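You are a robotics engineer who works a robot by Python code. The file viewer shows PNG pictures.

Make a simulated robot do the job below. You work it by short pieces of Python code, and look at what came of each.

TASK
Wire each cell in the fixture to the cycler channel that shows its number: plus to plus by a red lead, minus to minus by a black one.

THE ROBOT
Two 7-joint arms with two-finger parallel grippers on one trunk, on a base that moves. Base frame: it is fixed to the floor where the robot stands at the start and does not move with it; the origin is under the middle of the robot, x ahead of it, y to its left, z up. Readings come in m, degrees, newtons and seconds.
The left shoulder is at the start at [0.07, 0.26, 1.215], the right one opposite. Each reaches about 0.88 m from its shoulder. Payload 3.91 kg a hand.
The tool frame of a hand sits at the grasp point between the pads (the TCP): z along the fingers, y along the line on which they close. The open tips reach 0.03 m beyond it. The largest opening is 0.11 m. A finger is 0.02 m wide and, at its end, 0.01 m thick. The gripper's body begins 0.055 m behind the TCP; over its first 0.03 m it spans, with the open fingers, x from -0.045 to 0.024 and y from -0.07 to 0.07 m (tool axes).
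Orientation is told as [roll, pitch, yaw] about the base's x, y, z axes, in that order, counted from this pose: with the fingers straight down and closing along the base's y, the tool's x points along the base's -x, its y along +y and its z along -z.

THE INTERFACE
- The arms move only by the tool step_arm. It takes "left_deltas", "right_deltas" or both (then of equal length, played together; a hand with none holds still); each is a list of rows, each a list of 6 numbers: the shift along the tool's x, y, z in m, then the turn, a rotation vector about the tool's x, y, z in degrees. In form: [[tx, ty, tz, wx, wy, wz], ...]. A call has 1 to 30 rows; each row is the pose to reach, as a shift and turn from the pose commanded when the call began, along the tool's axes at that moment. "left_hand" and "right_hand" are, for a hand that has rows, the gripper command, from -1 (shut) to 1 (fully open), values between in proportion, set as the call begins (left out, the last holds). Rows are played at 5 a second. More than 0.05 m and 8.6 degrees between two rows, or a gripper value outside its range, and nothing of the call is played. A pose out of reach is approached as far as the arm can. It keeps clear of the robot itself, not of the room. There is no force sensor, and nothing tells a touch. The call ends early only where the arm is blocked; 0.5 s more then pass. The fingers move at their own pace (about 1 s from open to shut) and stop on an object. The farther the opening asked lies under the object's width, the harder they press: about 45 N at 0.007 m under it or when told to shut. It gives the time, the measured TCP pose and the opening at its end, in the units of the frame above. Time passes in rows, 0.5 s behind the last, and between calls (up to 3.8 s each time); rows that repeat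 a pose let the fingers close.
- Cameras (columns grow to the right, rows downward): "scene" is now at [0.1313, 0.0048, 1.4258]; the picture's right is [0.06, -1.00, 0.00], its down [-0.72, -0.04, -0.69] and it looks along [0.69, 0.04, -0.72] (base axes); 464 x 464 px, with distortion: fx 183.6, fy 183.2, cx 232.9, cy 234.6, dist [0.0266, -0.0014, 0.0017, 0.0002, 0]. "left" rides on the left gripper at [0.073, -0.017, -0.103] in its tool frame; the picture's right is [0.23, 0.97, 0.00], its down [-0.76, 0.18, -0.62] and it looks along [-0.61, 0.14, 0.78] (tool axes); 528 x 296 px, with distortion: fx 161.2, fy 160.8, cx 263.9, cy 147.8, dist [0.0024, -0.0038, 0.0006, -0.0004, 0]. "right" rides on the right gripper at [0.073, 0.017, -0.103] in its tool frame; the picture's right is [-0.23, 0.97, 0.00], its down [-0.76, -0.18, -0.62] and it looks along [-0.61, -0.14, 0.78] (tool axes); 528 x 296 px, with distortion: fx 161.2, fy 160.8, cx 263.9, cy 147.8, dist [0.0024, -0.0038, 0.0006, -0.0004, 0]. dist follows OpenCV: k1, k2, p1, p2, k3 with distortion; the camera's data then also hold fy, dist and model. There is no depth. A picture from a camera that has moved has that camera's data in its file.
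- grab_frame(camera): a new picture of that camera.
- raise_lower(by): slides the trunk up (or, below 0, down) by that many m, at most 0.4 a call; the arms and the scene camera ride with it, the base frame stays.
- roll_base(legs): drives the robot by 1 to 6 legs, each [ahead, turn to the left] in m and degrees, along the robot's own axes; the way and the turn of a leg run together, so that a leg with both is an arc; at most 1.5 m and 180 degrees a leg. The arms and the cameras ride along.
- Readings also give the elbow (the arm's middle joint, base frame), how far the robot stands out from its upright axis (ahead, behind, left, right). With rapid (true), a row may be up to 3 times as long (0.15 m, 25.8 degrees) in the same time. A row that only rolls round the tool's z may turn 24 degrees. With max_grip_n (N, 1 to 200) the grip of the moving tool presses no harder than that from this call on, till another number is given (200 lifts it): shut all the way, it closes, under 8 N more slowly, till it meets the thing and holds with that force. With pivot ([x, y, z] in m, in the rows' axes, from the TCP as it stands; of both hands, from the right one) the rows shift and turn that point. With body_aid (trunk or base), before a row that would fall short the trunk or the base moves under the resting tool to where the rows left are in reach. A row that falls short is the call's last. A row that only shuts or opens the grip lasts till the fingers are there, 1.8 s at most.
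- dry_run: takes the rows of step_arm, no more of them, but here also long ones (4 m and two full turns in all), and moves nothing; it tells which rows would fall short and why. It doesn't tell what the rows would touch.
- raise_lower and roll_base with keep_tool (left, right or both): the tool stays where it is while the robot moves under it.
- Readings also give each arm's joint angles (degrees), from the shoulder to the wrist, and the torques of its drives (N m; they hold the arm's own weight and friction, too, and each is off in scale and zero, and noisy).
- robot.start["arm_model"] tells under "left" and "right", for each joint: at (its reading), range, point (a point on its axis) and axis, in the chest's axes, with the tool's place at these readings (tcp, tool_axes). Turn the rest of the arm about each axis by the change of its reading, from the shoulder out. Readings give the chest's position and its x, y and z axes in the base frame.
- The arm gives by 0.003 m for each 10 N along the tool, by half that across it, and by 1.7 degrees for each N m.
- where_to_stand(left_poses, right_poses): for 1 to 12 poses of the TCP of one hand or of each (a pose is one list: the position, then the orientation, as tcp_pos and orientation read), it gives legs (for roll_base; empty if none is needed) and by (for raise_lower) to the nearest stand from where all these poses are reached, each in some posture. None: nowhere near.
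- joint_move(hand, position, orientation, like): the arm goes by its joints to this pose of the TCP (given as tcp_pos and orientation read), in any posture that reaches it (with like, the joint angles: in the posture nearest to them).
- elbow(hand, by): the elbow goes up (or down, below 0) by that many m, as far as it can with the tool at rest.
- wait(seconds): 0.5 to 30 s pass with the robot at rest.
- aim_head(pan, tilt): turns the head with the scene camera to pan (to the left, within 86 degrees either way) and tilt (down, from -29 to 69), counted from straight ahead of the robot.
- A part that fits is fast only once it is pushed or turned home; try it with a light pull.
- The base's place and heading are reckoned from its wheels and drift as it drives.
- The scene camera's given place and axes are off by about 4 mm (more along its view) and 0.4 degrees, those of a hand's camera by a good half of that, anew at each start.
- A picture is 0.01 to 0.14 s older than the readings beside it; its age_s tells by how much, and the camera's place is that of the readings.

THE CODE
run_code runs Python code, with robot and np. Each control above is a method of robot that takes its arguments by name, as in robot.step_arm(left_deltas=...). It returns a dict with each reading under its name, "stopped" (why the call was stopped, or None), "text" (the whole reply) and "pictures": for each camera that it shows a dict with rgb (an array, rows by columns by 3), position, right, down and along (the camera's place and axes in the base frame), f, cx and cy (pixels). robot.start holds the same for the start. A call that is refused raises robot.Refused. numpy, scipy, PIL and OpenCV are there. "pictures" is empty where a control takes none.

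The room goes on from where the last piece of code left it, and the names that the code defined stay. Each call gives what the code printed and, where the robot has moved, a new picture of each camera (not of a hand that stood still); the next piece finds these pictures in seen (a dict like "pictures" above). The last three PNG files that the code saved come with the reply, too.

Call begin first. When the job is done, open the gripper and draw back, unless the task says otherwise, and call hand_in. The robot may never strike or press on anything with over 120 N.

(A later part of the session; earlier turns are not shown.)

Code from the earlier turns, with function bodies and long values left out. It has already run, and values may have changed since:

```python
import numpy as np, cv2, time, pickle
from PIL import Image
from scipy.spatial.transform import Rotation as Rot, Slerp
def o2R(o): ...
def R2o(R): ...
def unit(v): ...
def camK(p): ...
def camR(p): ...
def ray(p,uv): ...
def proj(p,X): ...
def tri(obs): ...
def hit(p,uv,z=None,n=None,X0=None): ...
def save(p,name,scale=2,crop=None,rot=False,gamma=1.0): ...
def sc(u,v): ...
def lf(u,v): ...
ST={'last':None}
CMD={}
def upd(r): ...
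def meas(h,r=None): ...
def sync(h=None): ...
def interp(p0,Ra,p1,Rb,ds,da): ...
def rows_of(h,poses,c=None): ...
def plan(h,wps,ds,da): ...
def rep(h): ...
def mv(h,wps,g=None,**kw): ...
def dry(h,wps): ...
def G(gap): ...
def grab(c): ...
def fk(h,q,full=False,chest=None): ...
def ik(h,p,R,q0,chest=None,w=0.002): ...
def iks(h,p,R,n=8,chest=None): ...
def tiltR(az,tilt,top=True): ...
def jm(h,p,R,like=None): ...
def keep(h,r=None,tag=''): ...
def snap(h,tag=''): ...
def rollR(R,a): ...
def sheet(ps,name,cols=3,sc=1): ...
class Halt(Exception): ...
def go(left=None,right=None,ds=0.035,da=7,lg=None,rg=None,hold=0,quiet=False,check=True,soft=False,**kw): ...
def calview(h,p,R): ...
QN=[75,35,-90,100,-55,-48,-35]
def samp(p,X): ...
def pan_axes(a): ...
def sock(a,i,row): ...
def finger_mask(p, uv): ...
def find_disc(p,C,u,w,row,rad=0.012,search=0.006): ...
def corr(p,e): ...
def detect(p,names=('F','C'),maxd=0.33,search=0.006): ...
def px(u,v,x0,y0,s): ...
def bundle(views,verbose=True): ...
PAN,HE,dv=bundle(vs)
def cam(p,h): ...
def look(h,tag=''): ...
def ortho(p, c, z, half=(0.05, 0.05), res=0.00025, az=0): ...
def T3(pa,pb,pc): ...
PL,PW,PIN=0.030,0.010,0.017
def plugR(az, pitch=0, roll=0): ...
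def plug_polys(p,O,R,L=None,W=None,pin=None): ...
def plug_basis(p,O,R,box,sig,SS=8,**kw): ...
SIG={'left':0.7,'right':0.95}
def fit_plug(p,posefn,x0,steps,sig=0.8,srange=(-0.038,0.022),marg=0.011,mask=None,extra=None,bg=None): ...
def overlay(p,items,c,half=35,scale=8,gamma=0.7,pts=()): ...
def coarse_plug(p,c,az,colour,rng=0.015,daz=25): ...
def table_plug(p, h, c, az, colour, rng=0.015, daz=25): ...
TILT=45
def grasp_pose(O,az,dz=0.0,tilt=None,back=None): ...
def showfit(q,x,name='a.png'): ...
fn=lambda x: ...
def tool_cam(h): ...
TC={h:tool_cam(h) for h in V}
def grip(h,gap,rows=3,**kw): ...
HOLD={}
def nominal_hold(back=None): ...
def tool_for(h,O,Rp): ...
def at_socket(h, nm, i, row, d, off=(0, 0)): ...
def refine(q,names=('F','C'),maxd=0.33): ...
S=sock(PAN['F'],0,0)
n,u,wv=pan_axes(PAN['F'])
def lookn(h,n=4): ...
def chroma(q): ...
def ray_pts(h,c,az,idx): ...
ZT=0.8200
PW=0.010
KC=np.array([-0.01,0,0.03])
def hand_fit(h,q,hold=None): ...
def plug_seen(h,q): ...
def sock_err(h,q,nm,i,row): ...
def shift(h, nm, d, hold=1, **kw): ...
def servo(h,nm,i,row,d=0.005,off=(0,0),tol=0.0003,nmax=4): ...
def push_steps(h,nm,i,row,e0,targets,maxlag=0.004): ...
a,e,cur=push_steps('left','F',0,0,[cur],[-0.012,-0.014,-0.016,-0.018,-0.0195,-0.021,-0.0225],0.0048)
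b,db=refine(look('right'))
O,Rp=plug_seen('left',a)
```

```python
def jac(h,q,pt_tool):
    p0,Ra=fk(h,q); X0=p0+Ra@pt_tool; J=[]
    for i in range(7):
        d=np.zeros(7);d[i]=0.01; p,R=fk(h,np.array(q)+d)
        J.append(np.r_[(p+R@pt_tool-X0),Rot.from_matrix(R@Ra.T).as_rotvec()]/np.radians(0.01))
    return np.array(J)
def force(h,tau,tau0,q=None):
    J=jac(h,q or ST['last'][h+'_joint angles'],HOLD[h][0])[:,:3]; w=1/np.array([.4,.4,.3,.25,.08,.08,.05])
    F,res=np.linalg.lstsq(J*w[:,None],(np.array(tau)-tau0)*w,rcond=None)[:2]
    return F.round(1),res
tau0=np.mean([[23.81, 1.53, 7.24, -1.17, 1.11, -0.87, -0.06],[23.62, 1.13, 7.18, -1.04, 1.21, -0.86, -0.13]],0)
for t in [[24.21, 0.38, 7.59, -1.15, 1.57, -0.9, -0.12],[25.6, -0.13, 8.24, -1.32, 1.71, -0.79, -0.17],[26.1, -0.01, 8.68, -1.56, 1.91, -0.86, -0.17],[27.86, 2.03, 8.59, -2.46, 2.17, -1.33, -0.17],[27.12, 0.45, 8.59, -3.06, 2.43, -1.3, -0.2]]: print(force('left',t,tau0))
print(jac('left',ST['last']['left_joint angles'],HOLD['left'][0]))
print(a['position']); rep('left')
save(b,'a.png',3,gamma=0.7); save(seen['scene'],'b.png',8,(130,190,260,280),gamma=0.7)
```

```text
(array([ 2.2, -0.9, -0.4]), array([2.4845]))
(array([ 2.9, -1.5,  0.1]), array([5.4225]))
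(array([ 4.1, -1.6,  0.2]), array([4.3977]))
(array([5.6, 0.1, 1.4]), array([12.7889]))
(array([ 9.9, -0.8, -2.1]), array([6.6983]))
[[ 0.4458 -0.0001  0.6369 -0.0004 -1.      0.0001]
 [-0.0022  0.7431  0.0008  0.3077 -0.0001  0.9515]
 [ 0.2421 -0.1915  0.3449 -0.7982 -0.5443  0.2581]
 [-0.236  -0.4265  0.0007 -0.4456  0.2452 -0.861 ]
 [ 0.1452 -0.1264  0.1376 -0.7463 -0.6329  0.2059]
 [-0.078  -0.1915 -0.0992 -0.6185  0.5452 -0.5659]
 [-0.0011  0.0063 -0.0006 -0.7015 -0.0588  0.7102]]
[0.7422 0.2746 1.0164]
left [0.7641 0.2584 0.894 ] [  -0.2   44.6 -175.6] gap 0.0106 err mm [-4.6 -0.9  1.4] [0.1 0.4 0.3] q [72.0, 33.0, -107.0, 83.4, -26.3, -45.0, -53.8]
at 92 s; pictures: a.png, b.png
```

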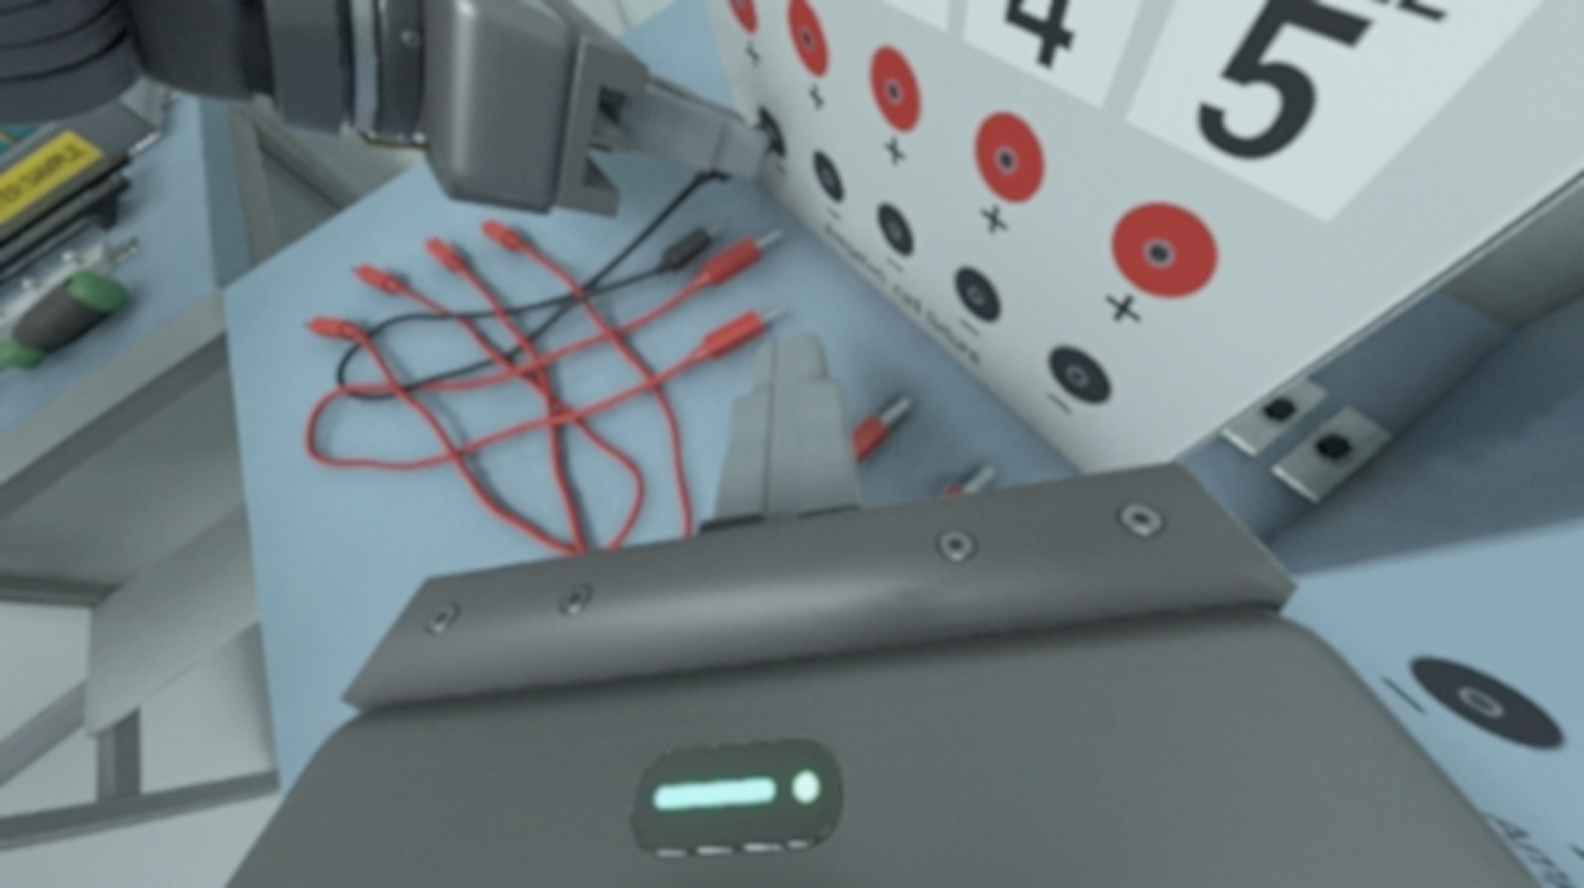

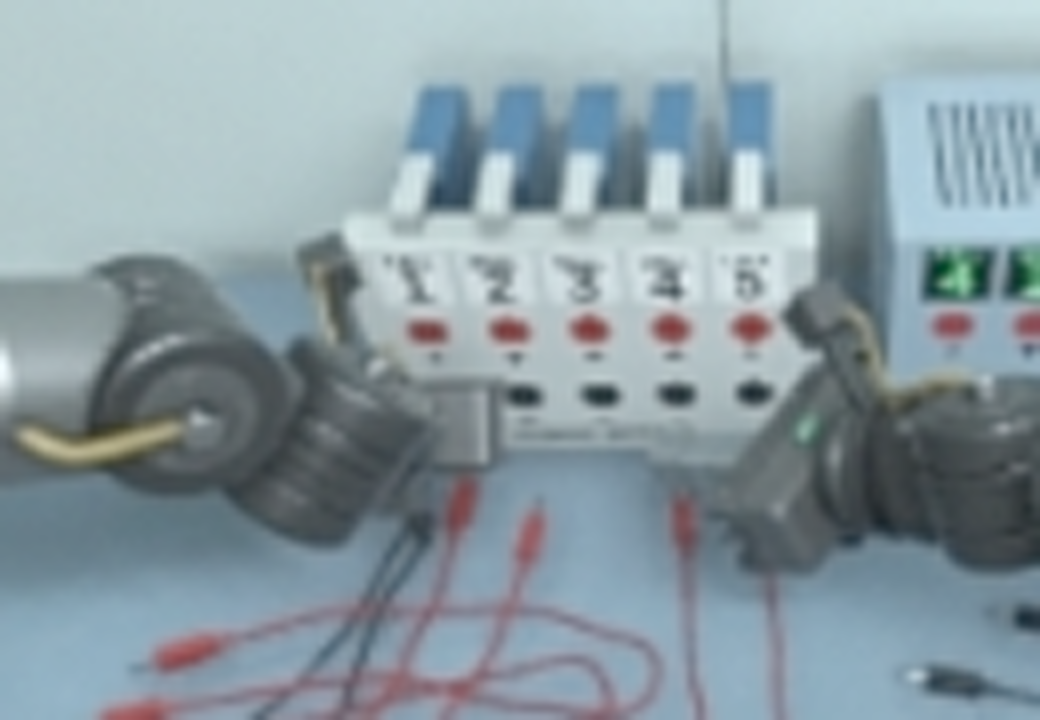

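```python
a,e,cur=push_steps('left','F',0,0,[cur],[-0.0195,-0.021,-0.0225,-0.024],0.0078)
print(force('left',ST['last']['left_joint torques'],tau0))
b,db=refine(look('right')); O,Rp=plug_seen('left',a)
sheet([overlay(q,[(O,Rp)],proj(q,O+n*.0),half=(25,25),scale=12,gamma=g,pts=[S]) for q,g in ((a,.5),(b,.6))]+[overlay(q,[],proj(q,O+n*.0),half=(25,25),scale=12,gamma=g) for q,g in ((a,.5),(b,.6))],'a.png',2)
```

```text
cmd -19.5 seen [-13.4   0.   -0.1] lag 6.1 [-0.2 -0.5] 5 [29.11, 1.3, 9.85, -3.91, 2.6, -1.73, -0.08] 0.0106
cmd -21.0 seen [-16.4   0.1  -0.3] lag 4.6 [-0.1 -0.5] 4 [28.3, 1.45, 9.41, -3.21, 2.36, -1.52, -0.15] 0.0106
cmd -22.5 seen [-17.3   0.1  -0.2] lag 5.2 [-0.1 -0.4] 4 [28.56, 1.37, 9.44, -3.6, 2.46, -1.62, -0.1] 0.0106
cmd -24.0 seen [-17.3   0.1  -0.3] lag 6.7 [-0.2 -0.4] 4 [28.58, 0.89, 9.64, -3.48, 2.73, -1.71, -0.08] 0.0106
(array([10.3, -0.1,  0.3]), array([1.5216]))
at 94 s; pictures: scene, left, a.png
```

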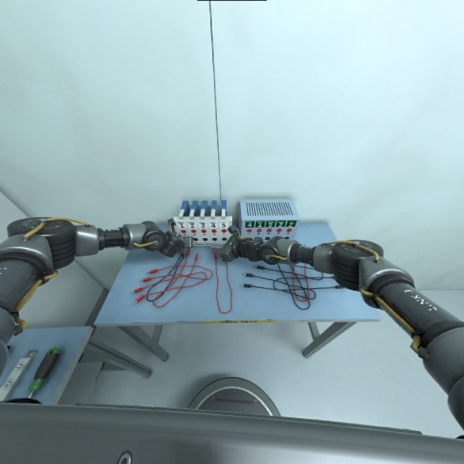

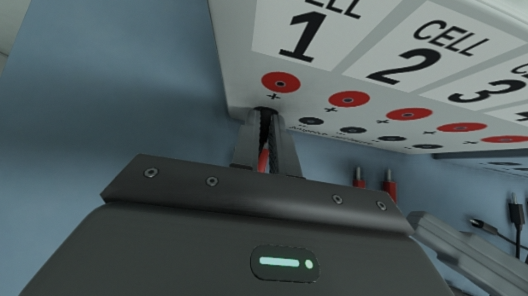

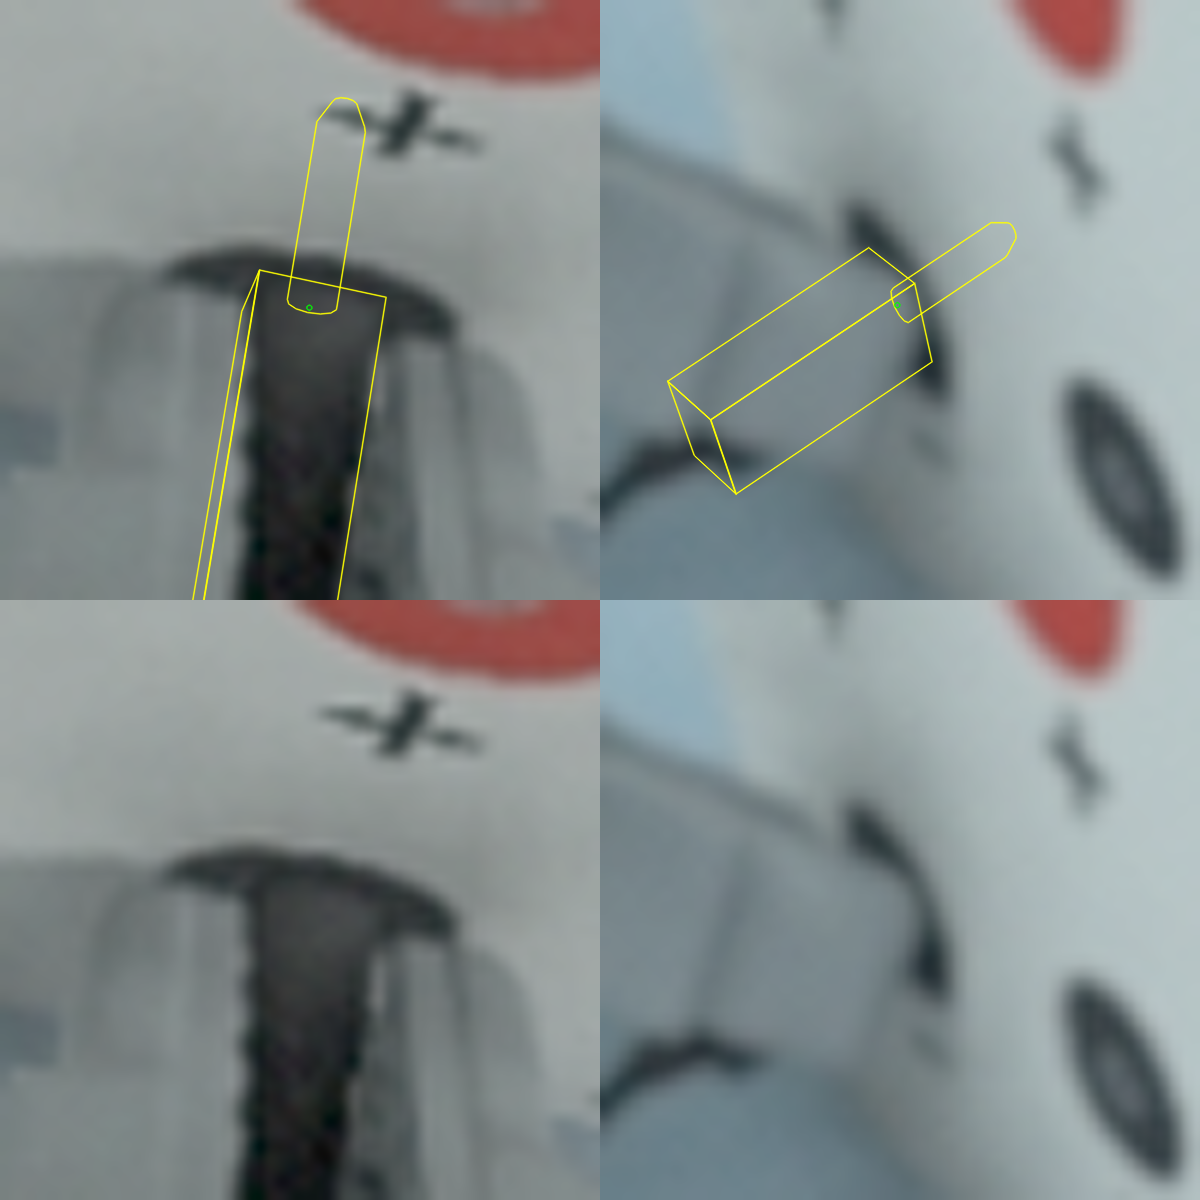

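```python
a,e,cur=push_steps('left','F',0,0,[cur],[-0.019,-0.017,-0.0155,-0.0175],0.0078)
print(grip('left',0.024,3))
p,R=CMD['left']; mv('left',[(p-n*0.01+[0,0,0.012],R),(p-n*0.035+[0,0,0.03],R)],ds=0.015,hold=1)
a,_=refine(look('left'));b,_=refine(look('right'))
sheet([overlay(q,[(S,plugR(PAN['F'][3]))],proj(q,S-n*.015),half=(35,35),scale=10,gamma=g) for q,g in ((a,.6),(b,.7))],'a.png',2)
```

```text
cmd -19.0 seen [-17.3   0.1  -0.2] lag 1.7 [-0.3 -0.1] 4 [24.96, 1.45, 7.52, -1.32, 1.77, -1.12, -0.18] 0.0106
cmd -17.0 seen [-17.3   0.1  -0.2] lag -0.3 [-0.3  0.1] 4 [23.83, 0.55, 6.97, -1.22, 1.48, -0.71, -0.18] 0.0106
cmd -15.5 seen [-17.3   0.1  -0.2] lag -1.8 [-0.3  0.1] 4 [23.2, 1.4, 6.46, -0.6, 1.02, -0.66, -0.14] 0.0106
cmd -17.5 seen [-17.3   0.1  -0.2] lag 0.2 [-0.2  0.1] 4 [23.7, 1.24, 6.85, -0.9, 0.99, -0.85, -0.16] 0.0106
0.0239
left [0.7332 0.2575 0.9242] [  -0.2   45.  -175.7] gap 0.0239 err mm [-0.1  0.9  1.6] [0.1 0.  0.2] q [74.1, 36.9, -105.8, 94.6, -32.2, -51.0, -48.5]
at 99 s; pictures: scene, left, a.png
```

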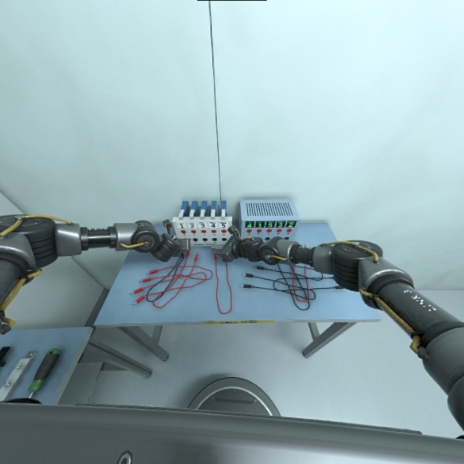

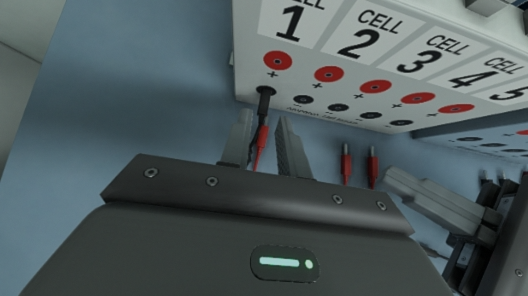

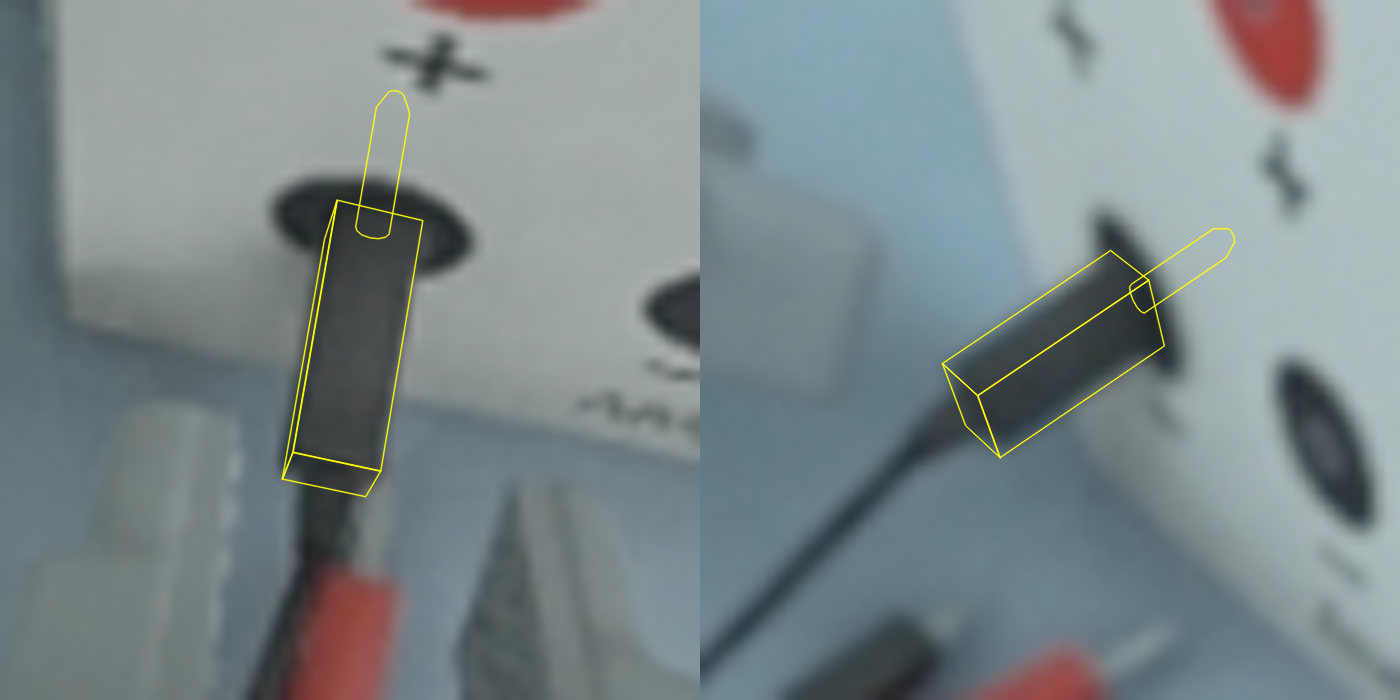

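```python
mv('right',[([0.66,-0.10,0.97],tiltR(35,50)),([0.66,-0.24,1.0],tiltR(0,40))],quiet=True)
mv('left',[([0.66,0.30,0.95],tiltR(0,35))],g=1,hold=2)
a,_=refine(look('left'))
def topview(q,c,half,res=0.0003,name='a.png',z=None,gamma=0.75):
    im,X=ortho(q,c,ZT+0.005 if z is None else z,half,res); im=(255*(np.clip(im,0,255)/255.)**gamma).astype(np.uint8)
    for x in np.arange(0.4,0.95,0.05):
        j=int(round((c[0]+half[1]-x)/res))
        if 0<=j<im.shape[0]: cv2.line(im,(0,j),(12,j),(255,255,0),1); cv2.putText(im,'%.2f'%x,(14,j+4),0,0.45,(255,255,0),1)
    for y in np.arange(-0.6,0.6,0.05):
        i=int(round((c[1]+half[0]-y)/res))
        if 0<=i<im.shape[1]:
            cv2.line(im,(i,im.shape[0]-12),(i,im.shape[0]),(255,255,0),1); cv2.putText(im,'%.2f'%y,(i-18,im.shape[0]-16),0,0.45,(255,255,0),1)
            for x in np.arange(0.4,0.95,0.05):
                j=int(round((c[0]+half[1]-x)/res)); cv2.circle(im,(i,j),1,(255,255,0),-1)
    if name: Image.fromarray(im).save(name)
    return im
topview(a,(0.66,0.28),(0.2,0.16),0.0004);
```

```text
left [0.6625 0.299  0.9478] [   0.1   35.2 -179.6] gap 0.1101 err mm [ 2.5 -1.  -2.2] [-0.1 -0.2  0.3] q [79.1, 47.4, -104.6, 109.0, -47.6, -43.5, -41.1]
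at 103 s; pictures: scene, right, left, a.png
```

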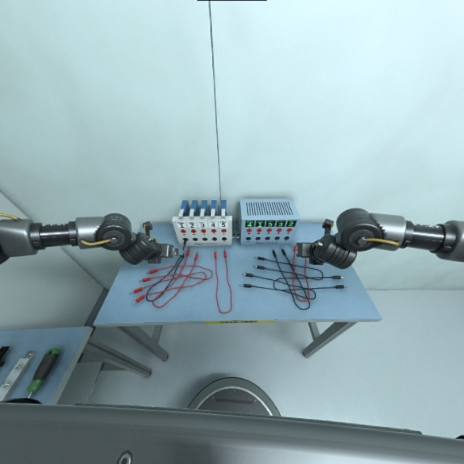

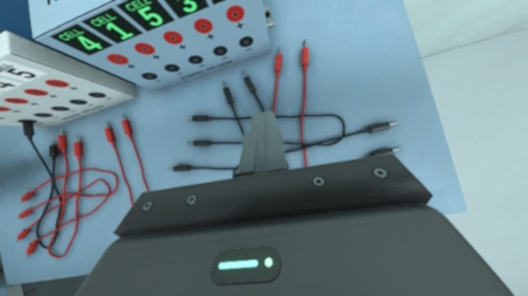

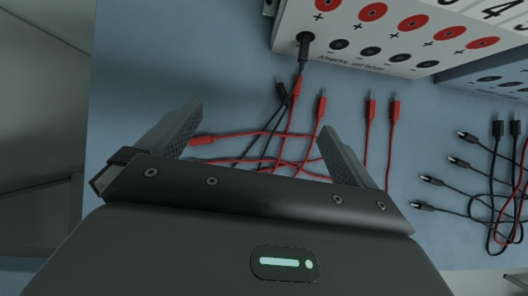

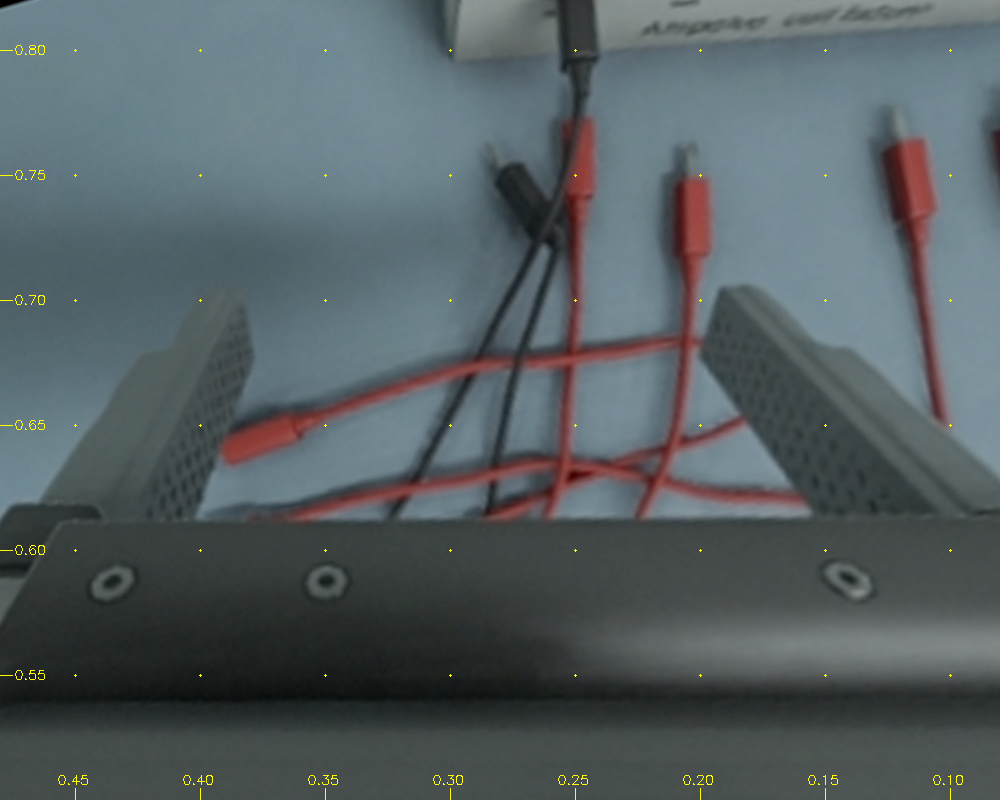

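```python
def relax(h,k=0.4):
    p,R=meas(h);c,C=CMD[h]
    CMD[h]=(c+k*(p-c),Rot.from_rotvec(k*Rot.from_matrix(R@C.T).as_rotvec()).as_matrix()@C)
def overview(name='a.png',yl=0.25,yr=-0.2,res=0.0007,x=0.56,z=1.02):
    go(left=[([x,yl,z],tiltR(0,33))],right=[([x,yr,z],tiltR(0,33))],lg=1,rg=1,hold=2,quiet=True)
    relax('left');relax('right')
    a=look('left');b=look('right')
    A=topview(a,(0.67,0.0),(0.56,0.25),res,None);B=topview(b,(0.67,0.0),(0.56,0.25),res,None)
    k=int((0.56-(yl+yr)/2)/res); A[:,k:]=B[:,k:]
    Image.fromarray(A).save(name); return a,b
a,b=overview()
```

```text
at 105 s; pictures: scene, right, left, a.png
```

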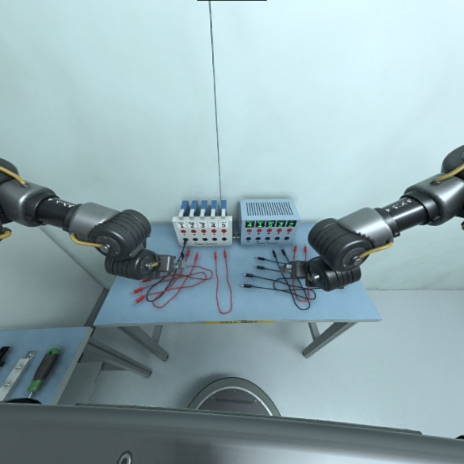

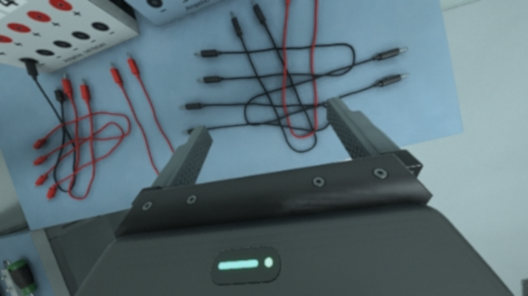

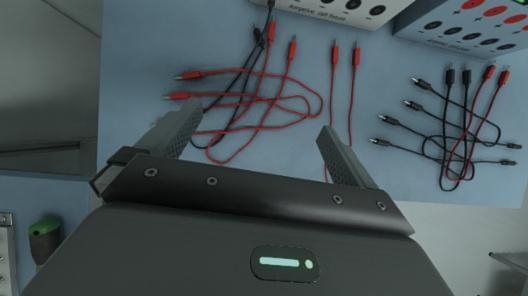

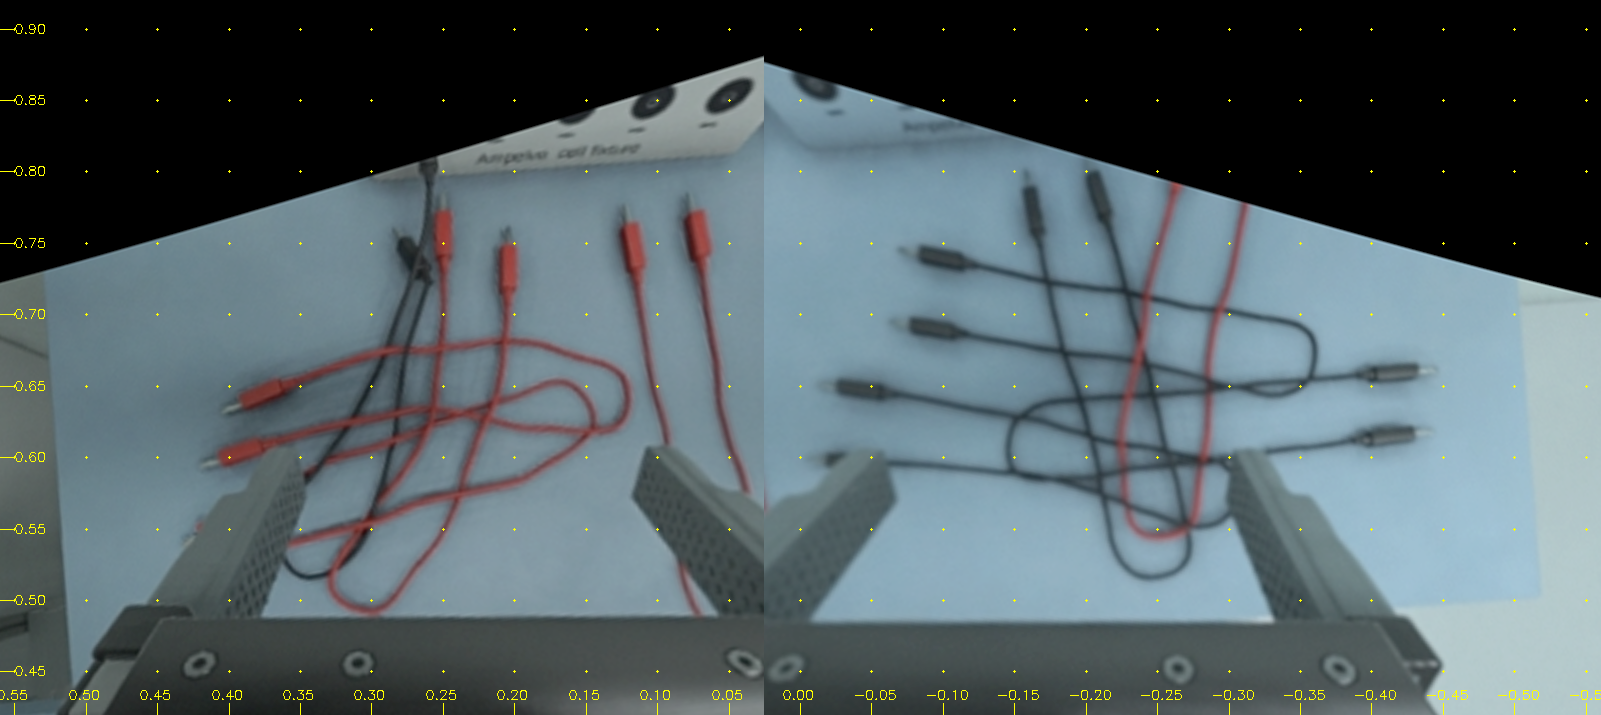

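```python
lib7=r'''
BACK=0.0195
LAT={'left':0.0009,'right':0.0}
def hover(h,c,az,col,via=(),dz=0.03,gap=0.032,tilt=None,rng=0.015,daz=25):
    mv(h,list(via)+[grasp_pose(c,az,dz+0.02,tilt),grasp_pose(c,az,dz,tilt)],g=G(gap),hold=2,quiet=True); relax(h)
    q=look(h); x,e,m=table_plug(q,h,c,az,col,rng,daz)
    print('plug at',x,'res %.1f match %.2f'%(e,m))
    O=np.array([x[0],x[1],ZT+.005]); im=overlay(q,[(O,plugR(x[2]))],(264,120),half=(60,45),scale=5)
    return x,m,im
def take(h,x,gap=0.028,tilt=None,back=None,lift=0.018):
    O=np.array(x[:2])-LAT[h]*plugR(x[2])[:2,1]; az=x[2]
    mv(h,[grasp_pose(O,az,0.02,tilt,back),grasp_pose(O,az,0.005,tilt,back)],g=G(gap),ds=0.012,hold=1,quiet=True); relax(h)
    mv(h,[grasp_pose(O,az,-0.0008,tilt,back)],ds=0.003,hold=1,quiet=True,check=False)
    z0=meas(h)[0][2]-CMD[h][0][2]
    g=grip(h,0,4); z1=meas(h)[0][2]-CMD[h][0][2]
    q0=look(h)
    mv(h,[grasp_pose(O,az,lift,tilt,back)],ds=0.009,hold=1,quiet=True,check=False)
    q=look(h)
    R=tiltR(0,TILT if tilt is None else tilt); H=(KC+R.T@np.array([back or BACK,LAT[h],PW/2]),R.T@plugR(0))
    d,e,im=hand_fit(h,q,H)
    HOLD[h]=(H[0]+H[1]@np.array([d[0],0,0]),H[1])
    print('gap',g,ST['last'][h+'_finger_gap'],'touch mm %.1f %.1f'%(z0*1e3,z1*1e3),'in hand (along, left) mm',(d*1e3).round(1),'res %.1f'%e)
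    return im,q
def hand_fit(h,q,hold=None):
    t=dict(TC[h]); t['rgb']=q['rgb']; O0,Rp=hold or HOLD[h]
    fn=lambda x:(O0+Rp@np.array([x[0],x[1],0]),Rp)
    x,e=min([fit_plug(t,fn,[d,0.0],[.0003,.0003],SIG[h],srange=(0.0,0.022),marg=0.006) for d in (-0.003,-0.001,0.001,0.003)],key=lambda r:r[1])
    return x,e,overlay(t,[fn(x)],(264,120),half=(30,45),scale=5,gamma=.6)
def carry_pose(h,c,az,dz):
    return tool_for(h,[c[0],c[1],ZT+PW/2+dz],plugR(az))
def put(h,c,az,via=(),gap=0.026,up=0.04):
    mv(h,list(via)+[carry_pose(h,c,az,0.015)],ds=0.025,quiet=True)
    mv(h,[carry_pose(h,c,az,0.0008)],ds=0.007,hold=1,quiet=True,check=False)
    grip(h,gap,3)
    p,R=CMD[h]; mv(h,[(p+[0,0,up],R)],ds=0.02,hold=1,quiet=True)
def cat(ims,name='a.png'):
    H=max(i.shape[0] for i in ims)
    Image.fromarray(np.hstack([np.pad(i,((0,H-i.shape[0]),(0,4),(0,0))) for i in ims]).astype(np.uint8)).save(name)
'''
open('lib7.py','w').write(lib7); exec(lib7)
mv('right',[([0.60,-0.28,1.0],tiltR(0,35))],quiet=True)
x,m,im=hover('left',(0.762,0.1196),10,'r')
assert m>0.75
im2,q=take('left',x); cat([im,im2])
```

```text
plug at [ 0.7624  0.1194 10.1944] res 5.6 match 0.95
gap 0.0107 0.0107 touch mm 0.2 0.2 in hand (along, left) mm [-0.7 -0.2] res 5.5
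at 114 s; pictures: scene, right, left, a.png
```

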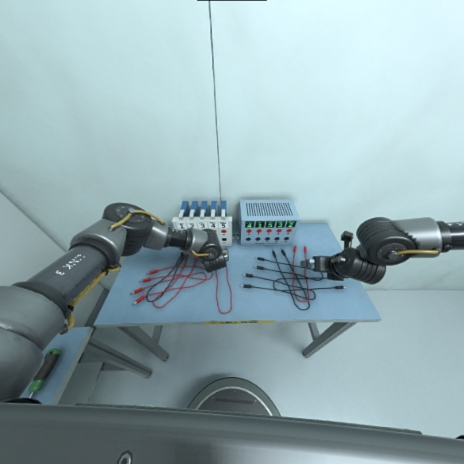

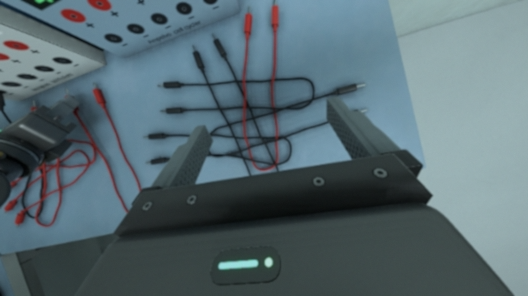

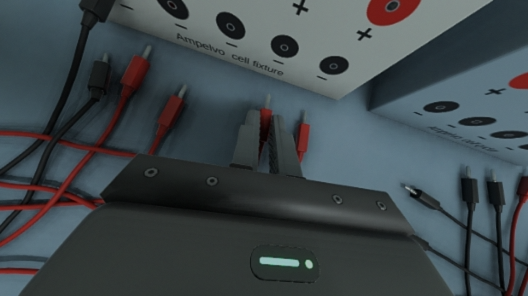

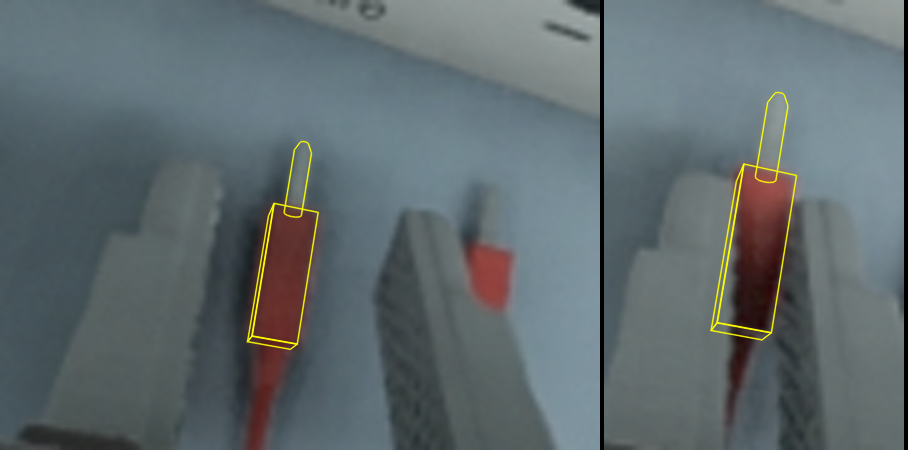

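```python
put('left',(0.54,0.195),30,via=[carry_pose('left',(0.72,0.12),10,0.04),carry_pose('left',(0.60,0.15),20,0.04),carry_pose('left',(0.54,0.195),30,0.035)])
rep('left'); print(ST['last']['left_elbow'])
mv('left',[([0.58,0.32,1.0],tiltR(0,35))],g=1)
x,m,im=hover('right',(0.771,0.073),8,'r',via=[([0.68,0.0,0.95],tiltR(8,45))])
rep('right')
assert m>0.75
im2,q=take('right',x); rep('right'); cat([im,im2,overlay(chroma(dict(TC['right'],rgb=q['rgb'])),[HOLD['right']],(264,115),half=(25,25),scale=9,gamma=1)])
gR=lookn('right',4)
```

```text
left [0.5115 0.1793 0.888 ] [   0.1   45.  -150.1] gap 0.0257 err mm [-0.4  1.6 -1.1] [-0.1 -0.  -0.2] q [28.1, 27.9, -71.2, 119.2, -26.3, -110.9, -57.4]
[0.3364, 0.4119, 1.0148]
Traceback (most recent call last):
  File "code42", line 4, in <module>
    mv('left',[([0.58,0.32,1.0],tiltR(0,35))],g=1)
    ~~^^^^^^^^^^^^^^^^^^^^^^^^^^^^^^^^^^^^^^^^^^^^
Halt: DRY: left hand would fall short: row 5, 6 (row 5: joint 7 at its end (1 is at the shoulder); short by 0.01 m and 2.0 degrees; another posture of the arm reaches the last pose; with body_aid the robot looks for a place from which the rows are in reach)
at 121 s; pictures: scene, left
```

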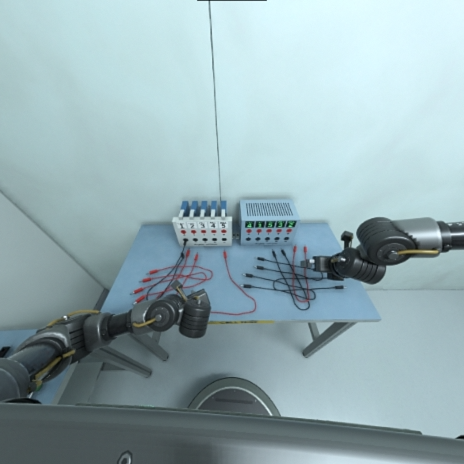

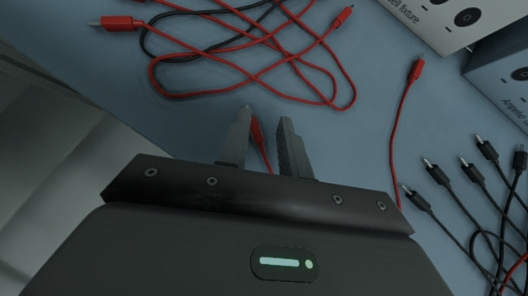

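```python
def elb(h,z=1.25):
    e=ST['last'][h+'_elbow'][2]
    if e<z-0.02:
        r=upd(robot.elbow(hand=h,by=float(z-e))); print('elbow',r[h+'_elbow'],r['stopped']); rep(h)
mv('left',[([0.54,0.20,0.95],tiltR(20,35))])
elb('left')
mv('left',[([0.58,0.32,1.0],tiltR(0,35))],g=1)
x,m,im=hover('right',(0.771,0.073),8,'r',via=[([0.68,0.0,0.95],tiltR(8,45))])
rep('right'); cat([im])
```

```text
left [0.5407 0.2003 0.9509] [   0.3   35.  -159.7] gap 0.0257 err mm [0.7 0.3 0.9] [-0.2 -0.1  0.1] q [17.1, 26.1, -45.0, 128.2, -4.8, -107.0, -108.5]
elbow [0.4896, 0.4019, 1.188] None
left [0.5405 0.2004 0.9508] [   0.3   35.2 -159.7] gap 0.0257 err mm [0.5 0.4 0.8] [-0.2 -0.3  0.1] q [71.9, 25.3, -134.5, 127.3, 81.6, -109.3, -116.4]
Traceback (most recent call last):
  File "code43", line 8, in <module>
    mv('left',[([0.58,0.32,1.0],tiltR(0,35))],g=1)
    ~~^^^^^^^^^^^^^^^^^^^^^^^^^^^^^^^^^^^^^^^^^^^^
Halt: DRY: left hand would fall short: row 3, 4 (row 3: joint 5, 7 at its end (1 is at the shoulder); short by 0.009 m and 1.0 degrees; another posture of the arm reaches the last pose; with body_aid the robot looks for a place from which the rows are in reach)
at 124 s; pictures: scene, left
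```

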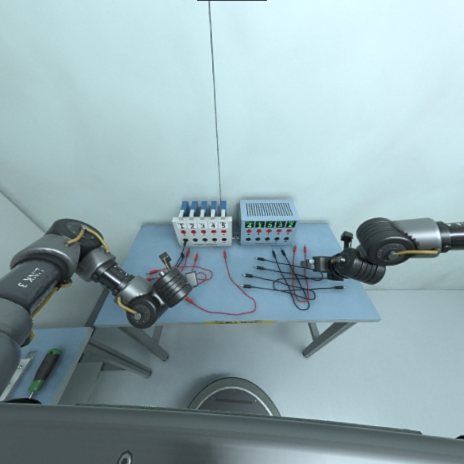

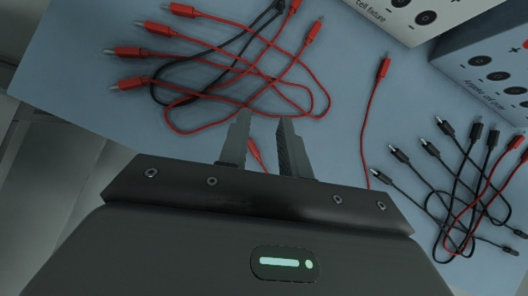

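```python
HANDPTS=np.array([[x,y,z] for x,z in ((-0.01,0.03),(0.01,0.03),(-0.045,-0.055),(0.024,-0.055),(-0.05,-0.2),(0.05,-0.2)) for y in (-0.075,0.075)]+[[0.1,y,z] for y in (-0.04,0.04) for z in (-0.08,-0.14)])
def clear(X):
    # distance of points to the bench top and to the two boxes
    n,u,w=pan_axes(PAN['F']); d=X-PAN['F'][:3]; a=d@n; b=d@u
    db=np.sqrt(np.maximum(-a,0)**2+np.maximum(np.maximum(-0.14-b,b-0.44),0)**2+np.maximum(X[:,2]-1.05,0)**2)
    return float(np.min(X[:,2]-ZT)),float(db.min())
def jpath_clear(h,q1):
    q0=np.array(ST['last'][h+'_joint angles']);o=[]
    for t in np.linspace(0,1,13):
        p,R,pts=fk(h,q0+(q1-q0)*t,True); o.append(clear(np.vstack([p+HANDPTS@R.T,pts[4:6]-[0,0,0.06]])))
    return np.min(o,0)
def jgo(h,p,R,like=None,need=(0.05,0.04)):
    q,e,m=ik(h,np.array(p,float),R,like if like is not None else QN)
    c=jpath_clear(h,q); print('joint path: q',q.round(0),'e %.4f'%e,'clear',c)
    if e>0.002 or c[0]<need[0] or c[1]<need[1]: raise Halt('joint path not clear')
    return jm(h,p,R,q)
print(dry('left',[([0.54,0.20,1.0],None)]))
mv('left',[([0.54,0.20,1.0],None)])
r=jgo('left',[0.60,0.30,1.02],tiltR(0,35))
```

```text
every row is in reach
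left [0.5409 0.1997 1.0014] [   0.3   35.2 -159.7] gap 0.0257 err mm [ 0.9 -0.3  1.4] [-0.2 -0.3  0.1] q [76.6, 27.5, -130.1, 133.5, 76.3, -115.1, -114.8]
joint path: q [  93.   50. -111.  127.  -63.  -44.  -19.] e 0.0000 clear [0.1505 0.132 ]
left [0.5991 0.2993 1.0207] [  0.   35.2 179.8] gap 0.0257 err mm [-0.9 -0.7  0.7] [-0.  -0.2 -0.2] q [90.8, 50.4, -107.9, 127.7, -64.5, -43.9, -19.6]
at 129 s; pictures: scene, left
```

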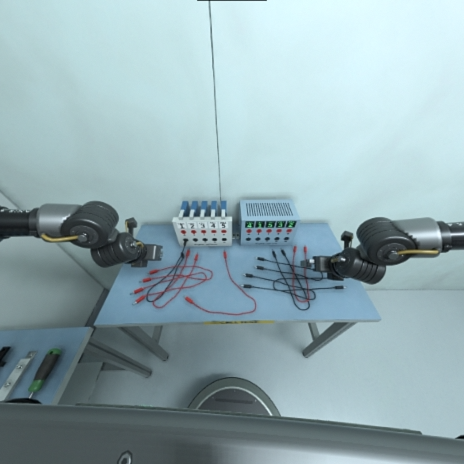

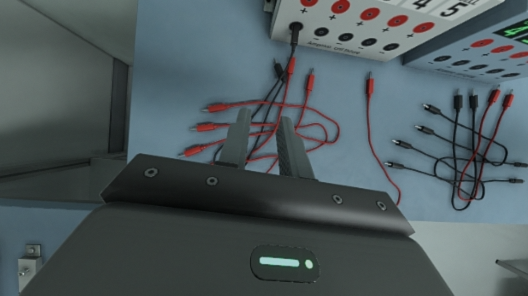

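```python
x,m,im=hover('right',(0.771,0.073),8,'r',via=[([0.68,0.0,0.95],tiltR(8,35))],tilt=32)
rep('right')
assert m>0.75
im2,q=take('right',x,tilt=32); rep('right'); gR=lookn('right',4); print(hand_fit('right',gR)[:2])
cat([im,im2,overlay(chroma(dict(TC['right'],rgb=gR['rgb'])),[HOLD['right']],(264,115),half=(25,25),scale=9,gamma=1)])
```

```text
plug at [ 0.7702  0.0732 10.9019] res 6.1 match 0.95
right [0.7459 0.0678 0.8799] [   0.    32.  -172.1] gap 0.0323 err mm [ 0.9 -0.9 -0.5] [ 0.  -0.  -0.1] q [74.7, -15.6, -117.5, 43.7, -44.9, -20.7, -36.1]
gap 0.0106 0.0106 touch mm 1.2 1.3 in hand (along, left) mm [-0.7  0.4] res 5.2
right [0.7447 0.0681 0.8693] [   0.2   31.9 -169.1] gap 0.0106 err mm [0.9 0.  0.6] [-0.2  0.1 -0.1] q [74.0, -14.8, -118.7, 44.3, -42.3, -19.9, -39.0]
(array([0.    , 0.0004]), 5.0899479670249335)
at 136 s; pictures: scene, right, a.png
```

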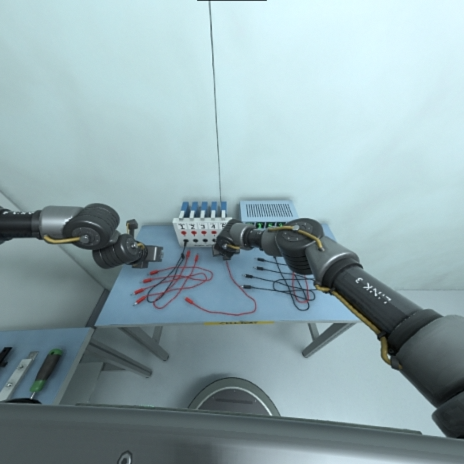

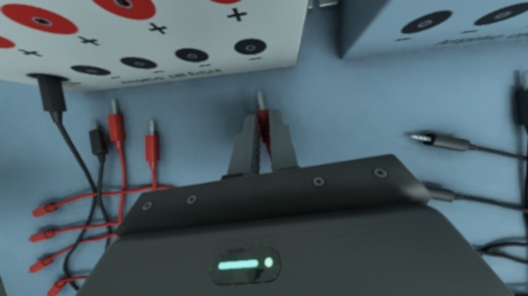

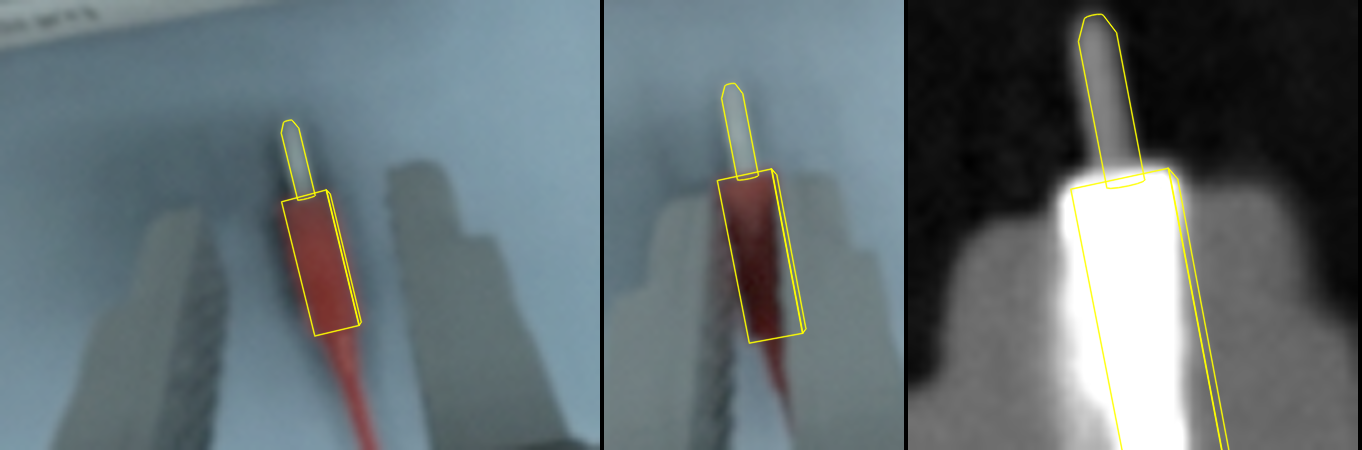

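```python
LAT={'left':0.0008,'right':0.0005}
w=[carry_pose('right',(0.73,0.03),0,0.06),carry_pose('right',(0.66,-0.14),-35,0.09),carry_pose('right',(0.58,-0.25),-65,0.07),carry_pose('right',(0.535,-0.315),-80,0.03)]
print(robot.dry_run(right_deltas=rows_of('right',plan('right',w,0.03,7)))['text'])
print(ik('right',*w[-1],QN))
mv('right',w,ds=0.03)
b=look('right'); save(grab('scene'),'a.png',5,(110,190,360,335))
```

```text
every row is in reach
(array([  87.5884,    8.6907, -140.1853,  103.5468,  -73.5076,  -16.0759,   88.4603]), np.float64(2.5025029749988895e-05), 6.8146819445126425)
right [ 0.5298 -0.2903  0.8809] [ -0.3  32.  100. ] gap 0.0106 err mm [-0.6 -1.1  0.2] [ 0.  -0.3  0.2] q [85.5, 10.1, -138.0, 102.6, -75.5, -18.2, 87.5]
at 140 s; pictures: scene, right, a.png
```

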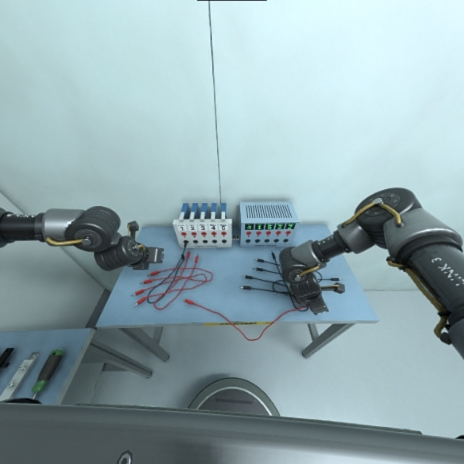

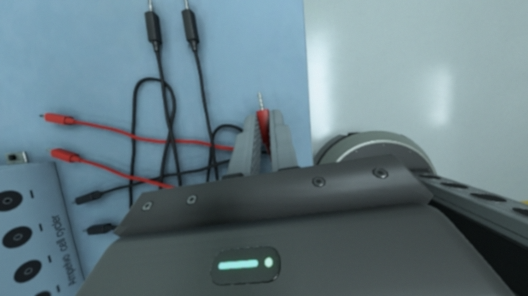

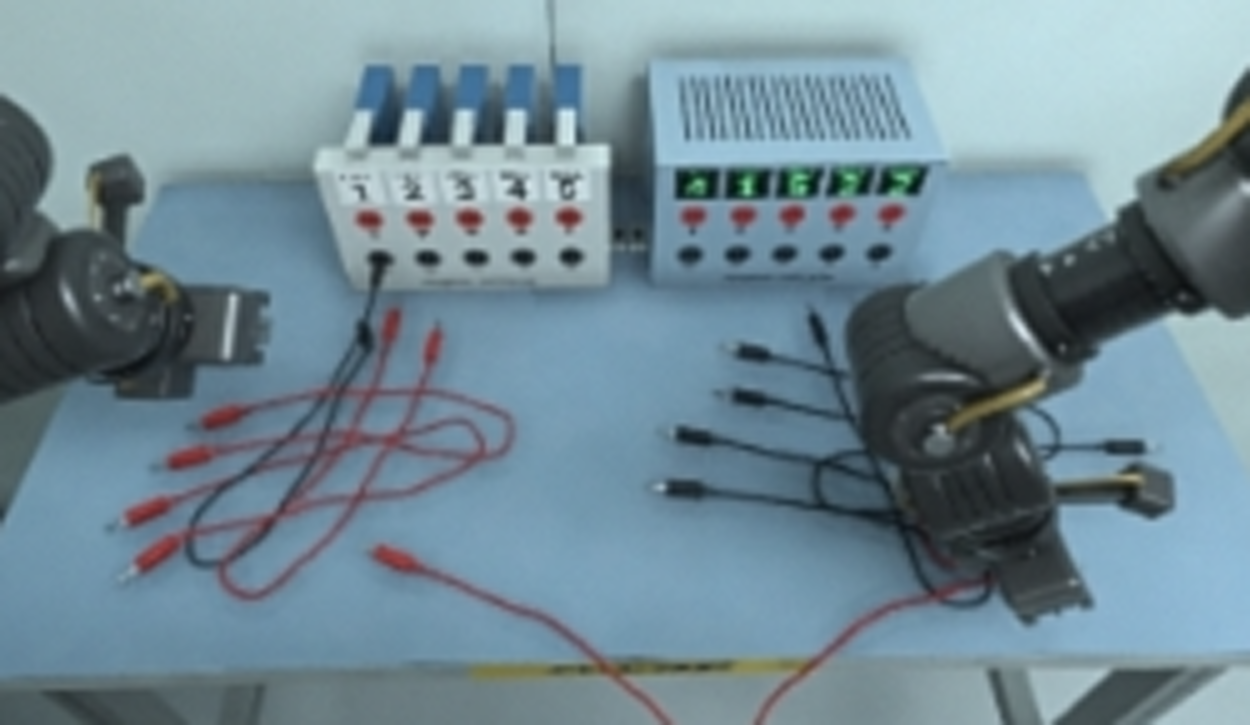

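```python
mv('right',[carry_pose('right',(0.56,-0.35),-78,0.05),carry_pose('right',(0.565,-0.405),-78,0.05)],ds=0.012,hold=2)
save(grab('scene'),'a.png',5,(110,190,380,345))
```

```text
right [ 0.5588 -0.3801  0.903 ] [ -0.3  32.  101.9] gap 0.0106 err mm [-0.7 -0.8  2.3] [ 0.1 -0.2  0.1] q [91.3, 23.8, -139.5, 103.7, -72.1, -21.8, 71.6]
at 142 s; pictures: scene, right, a.png
```

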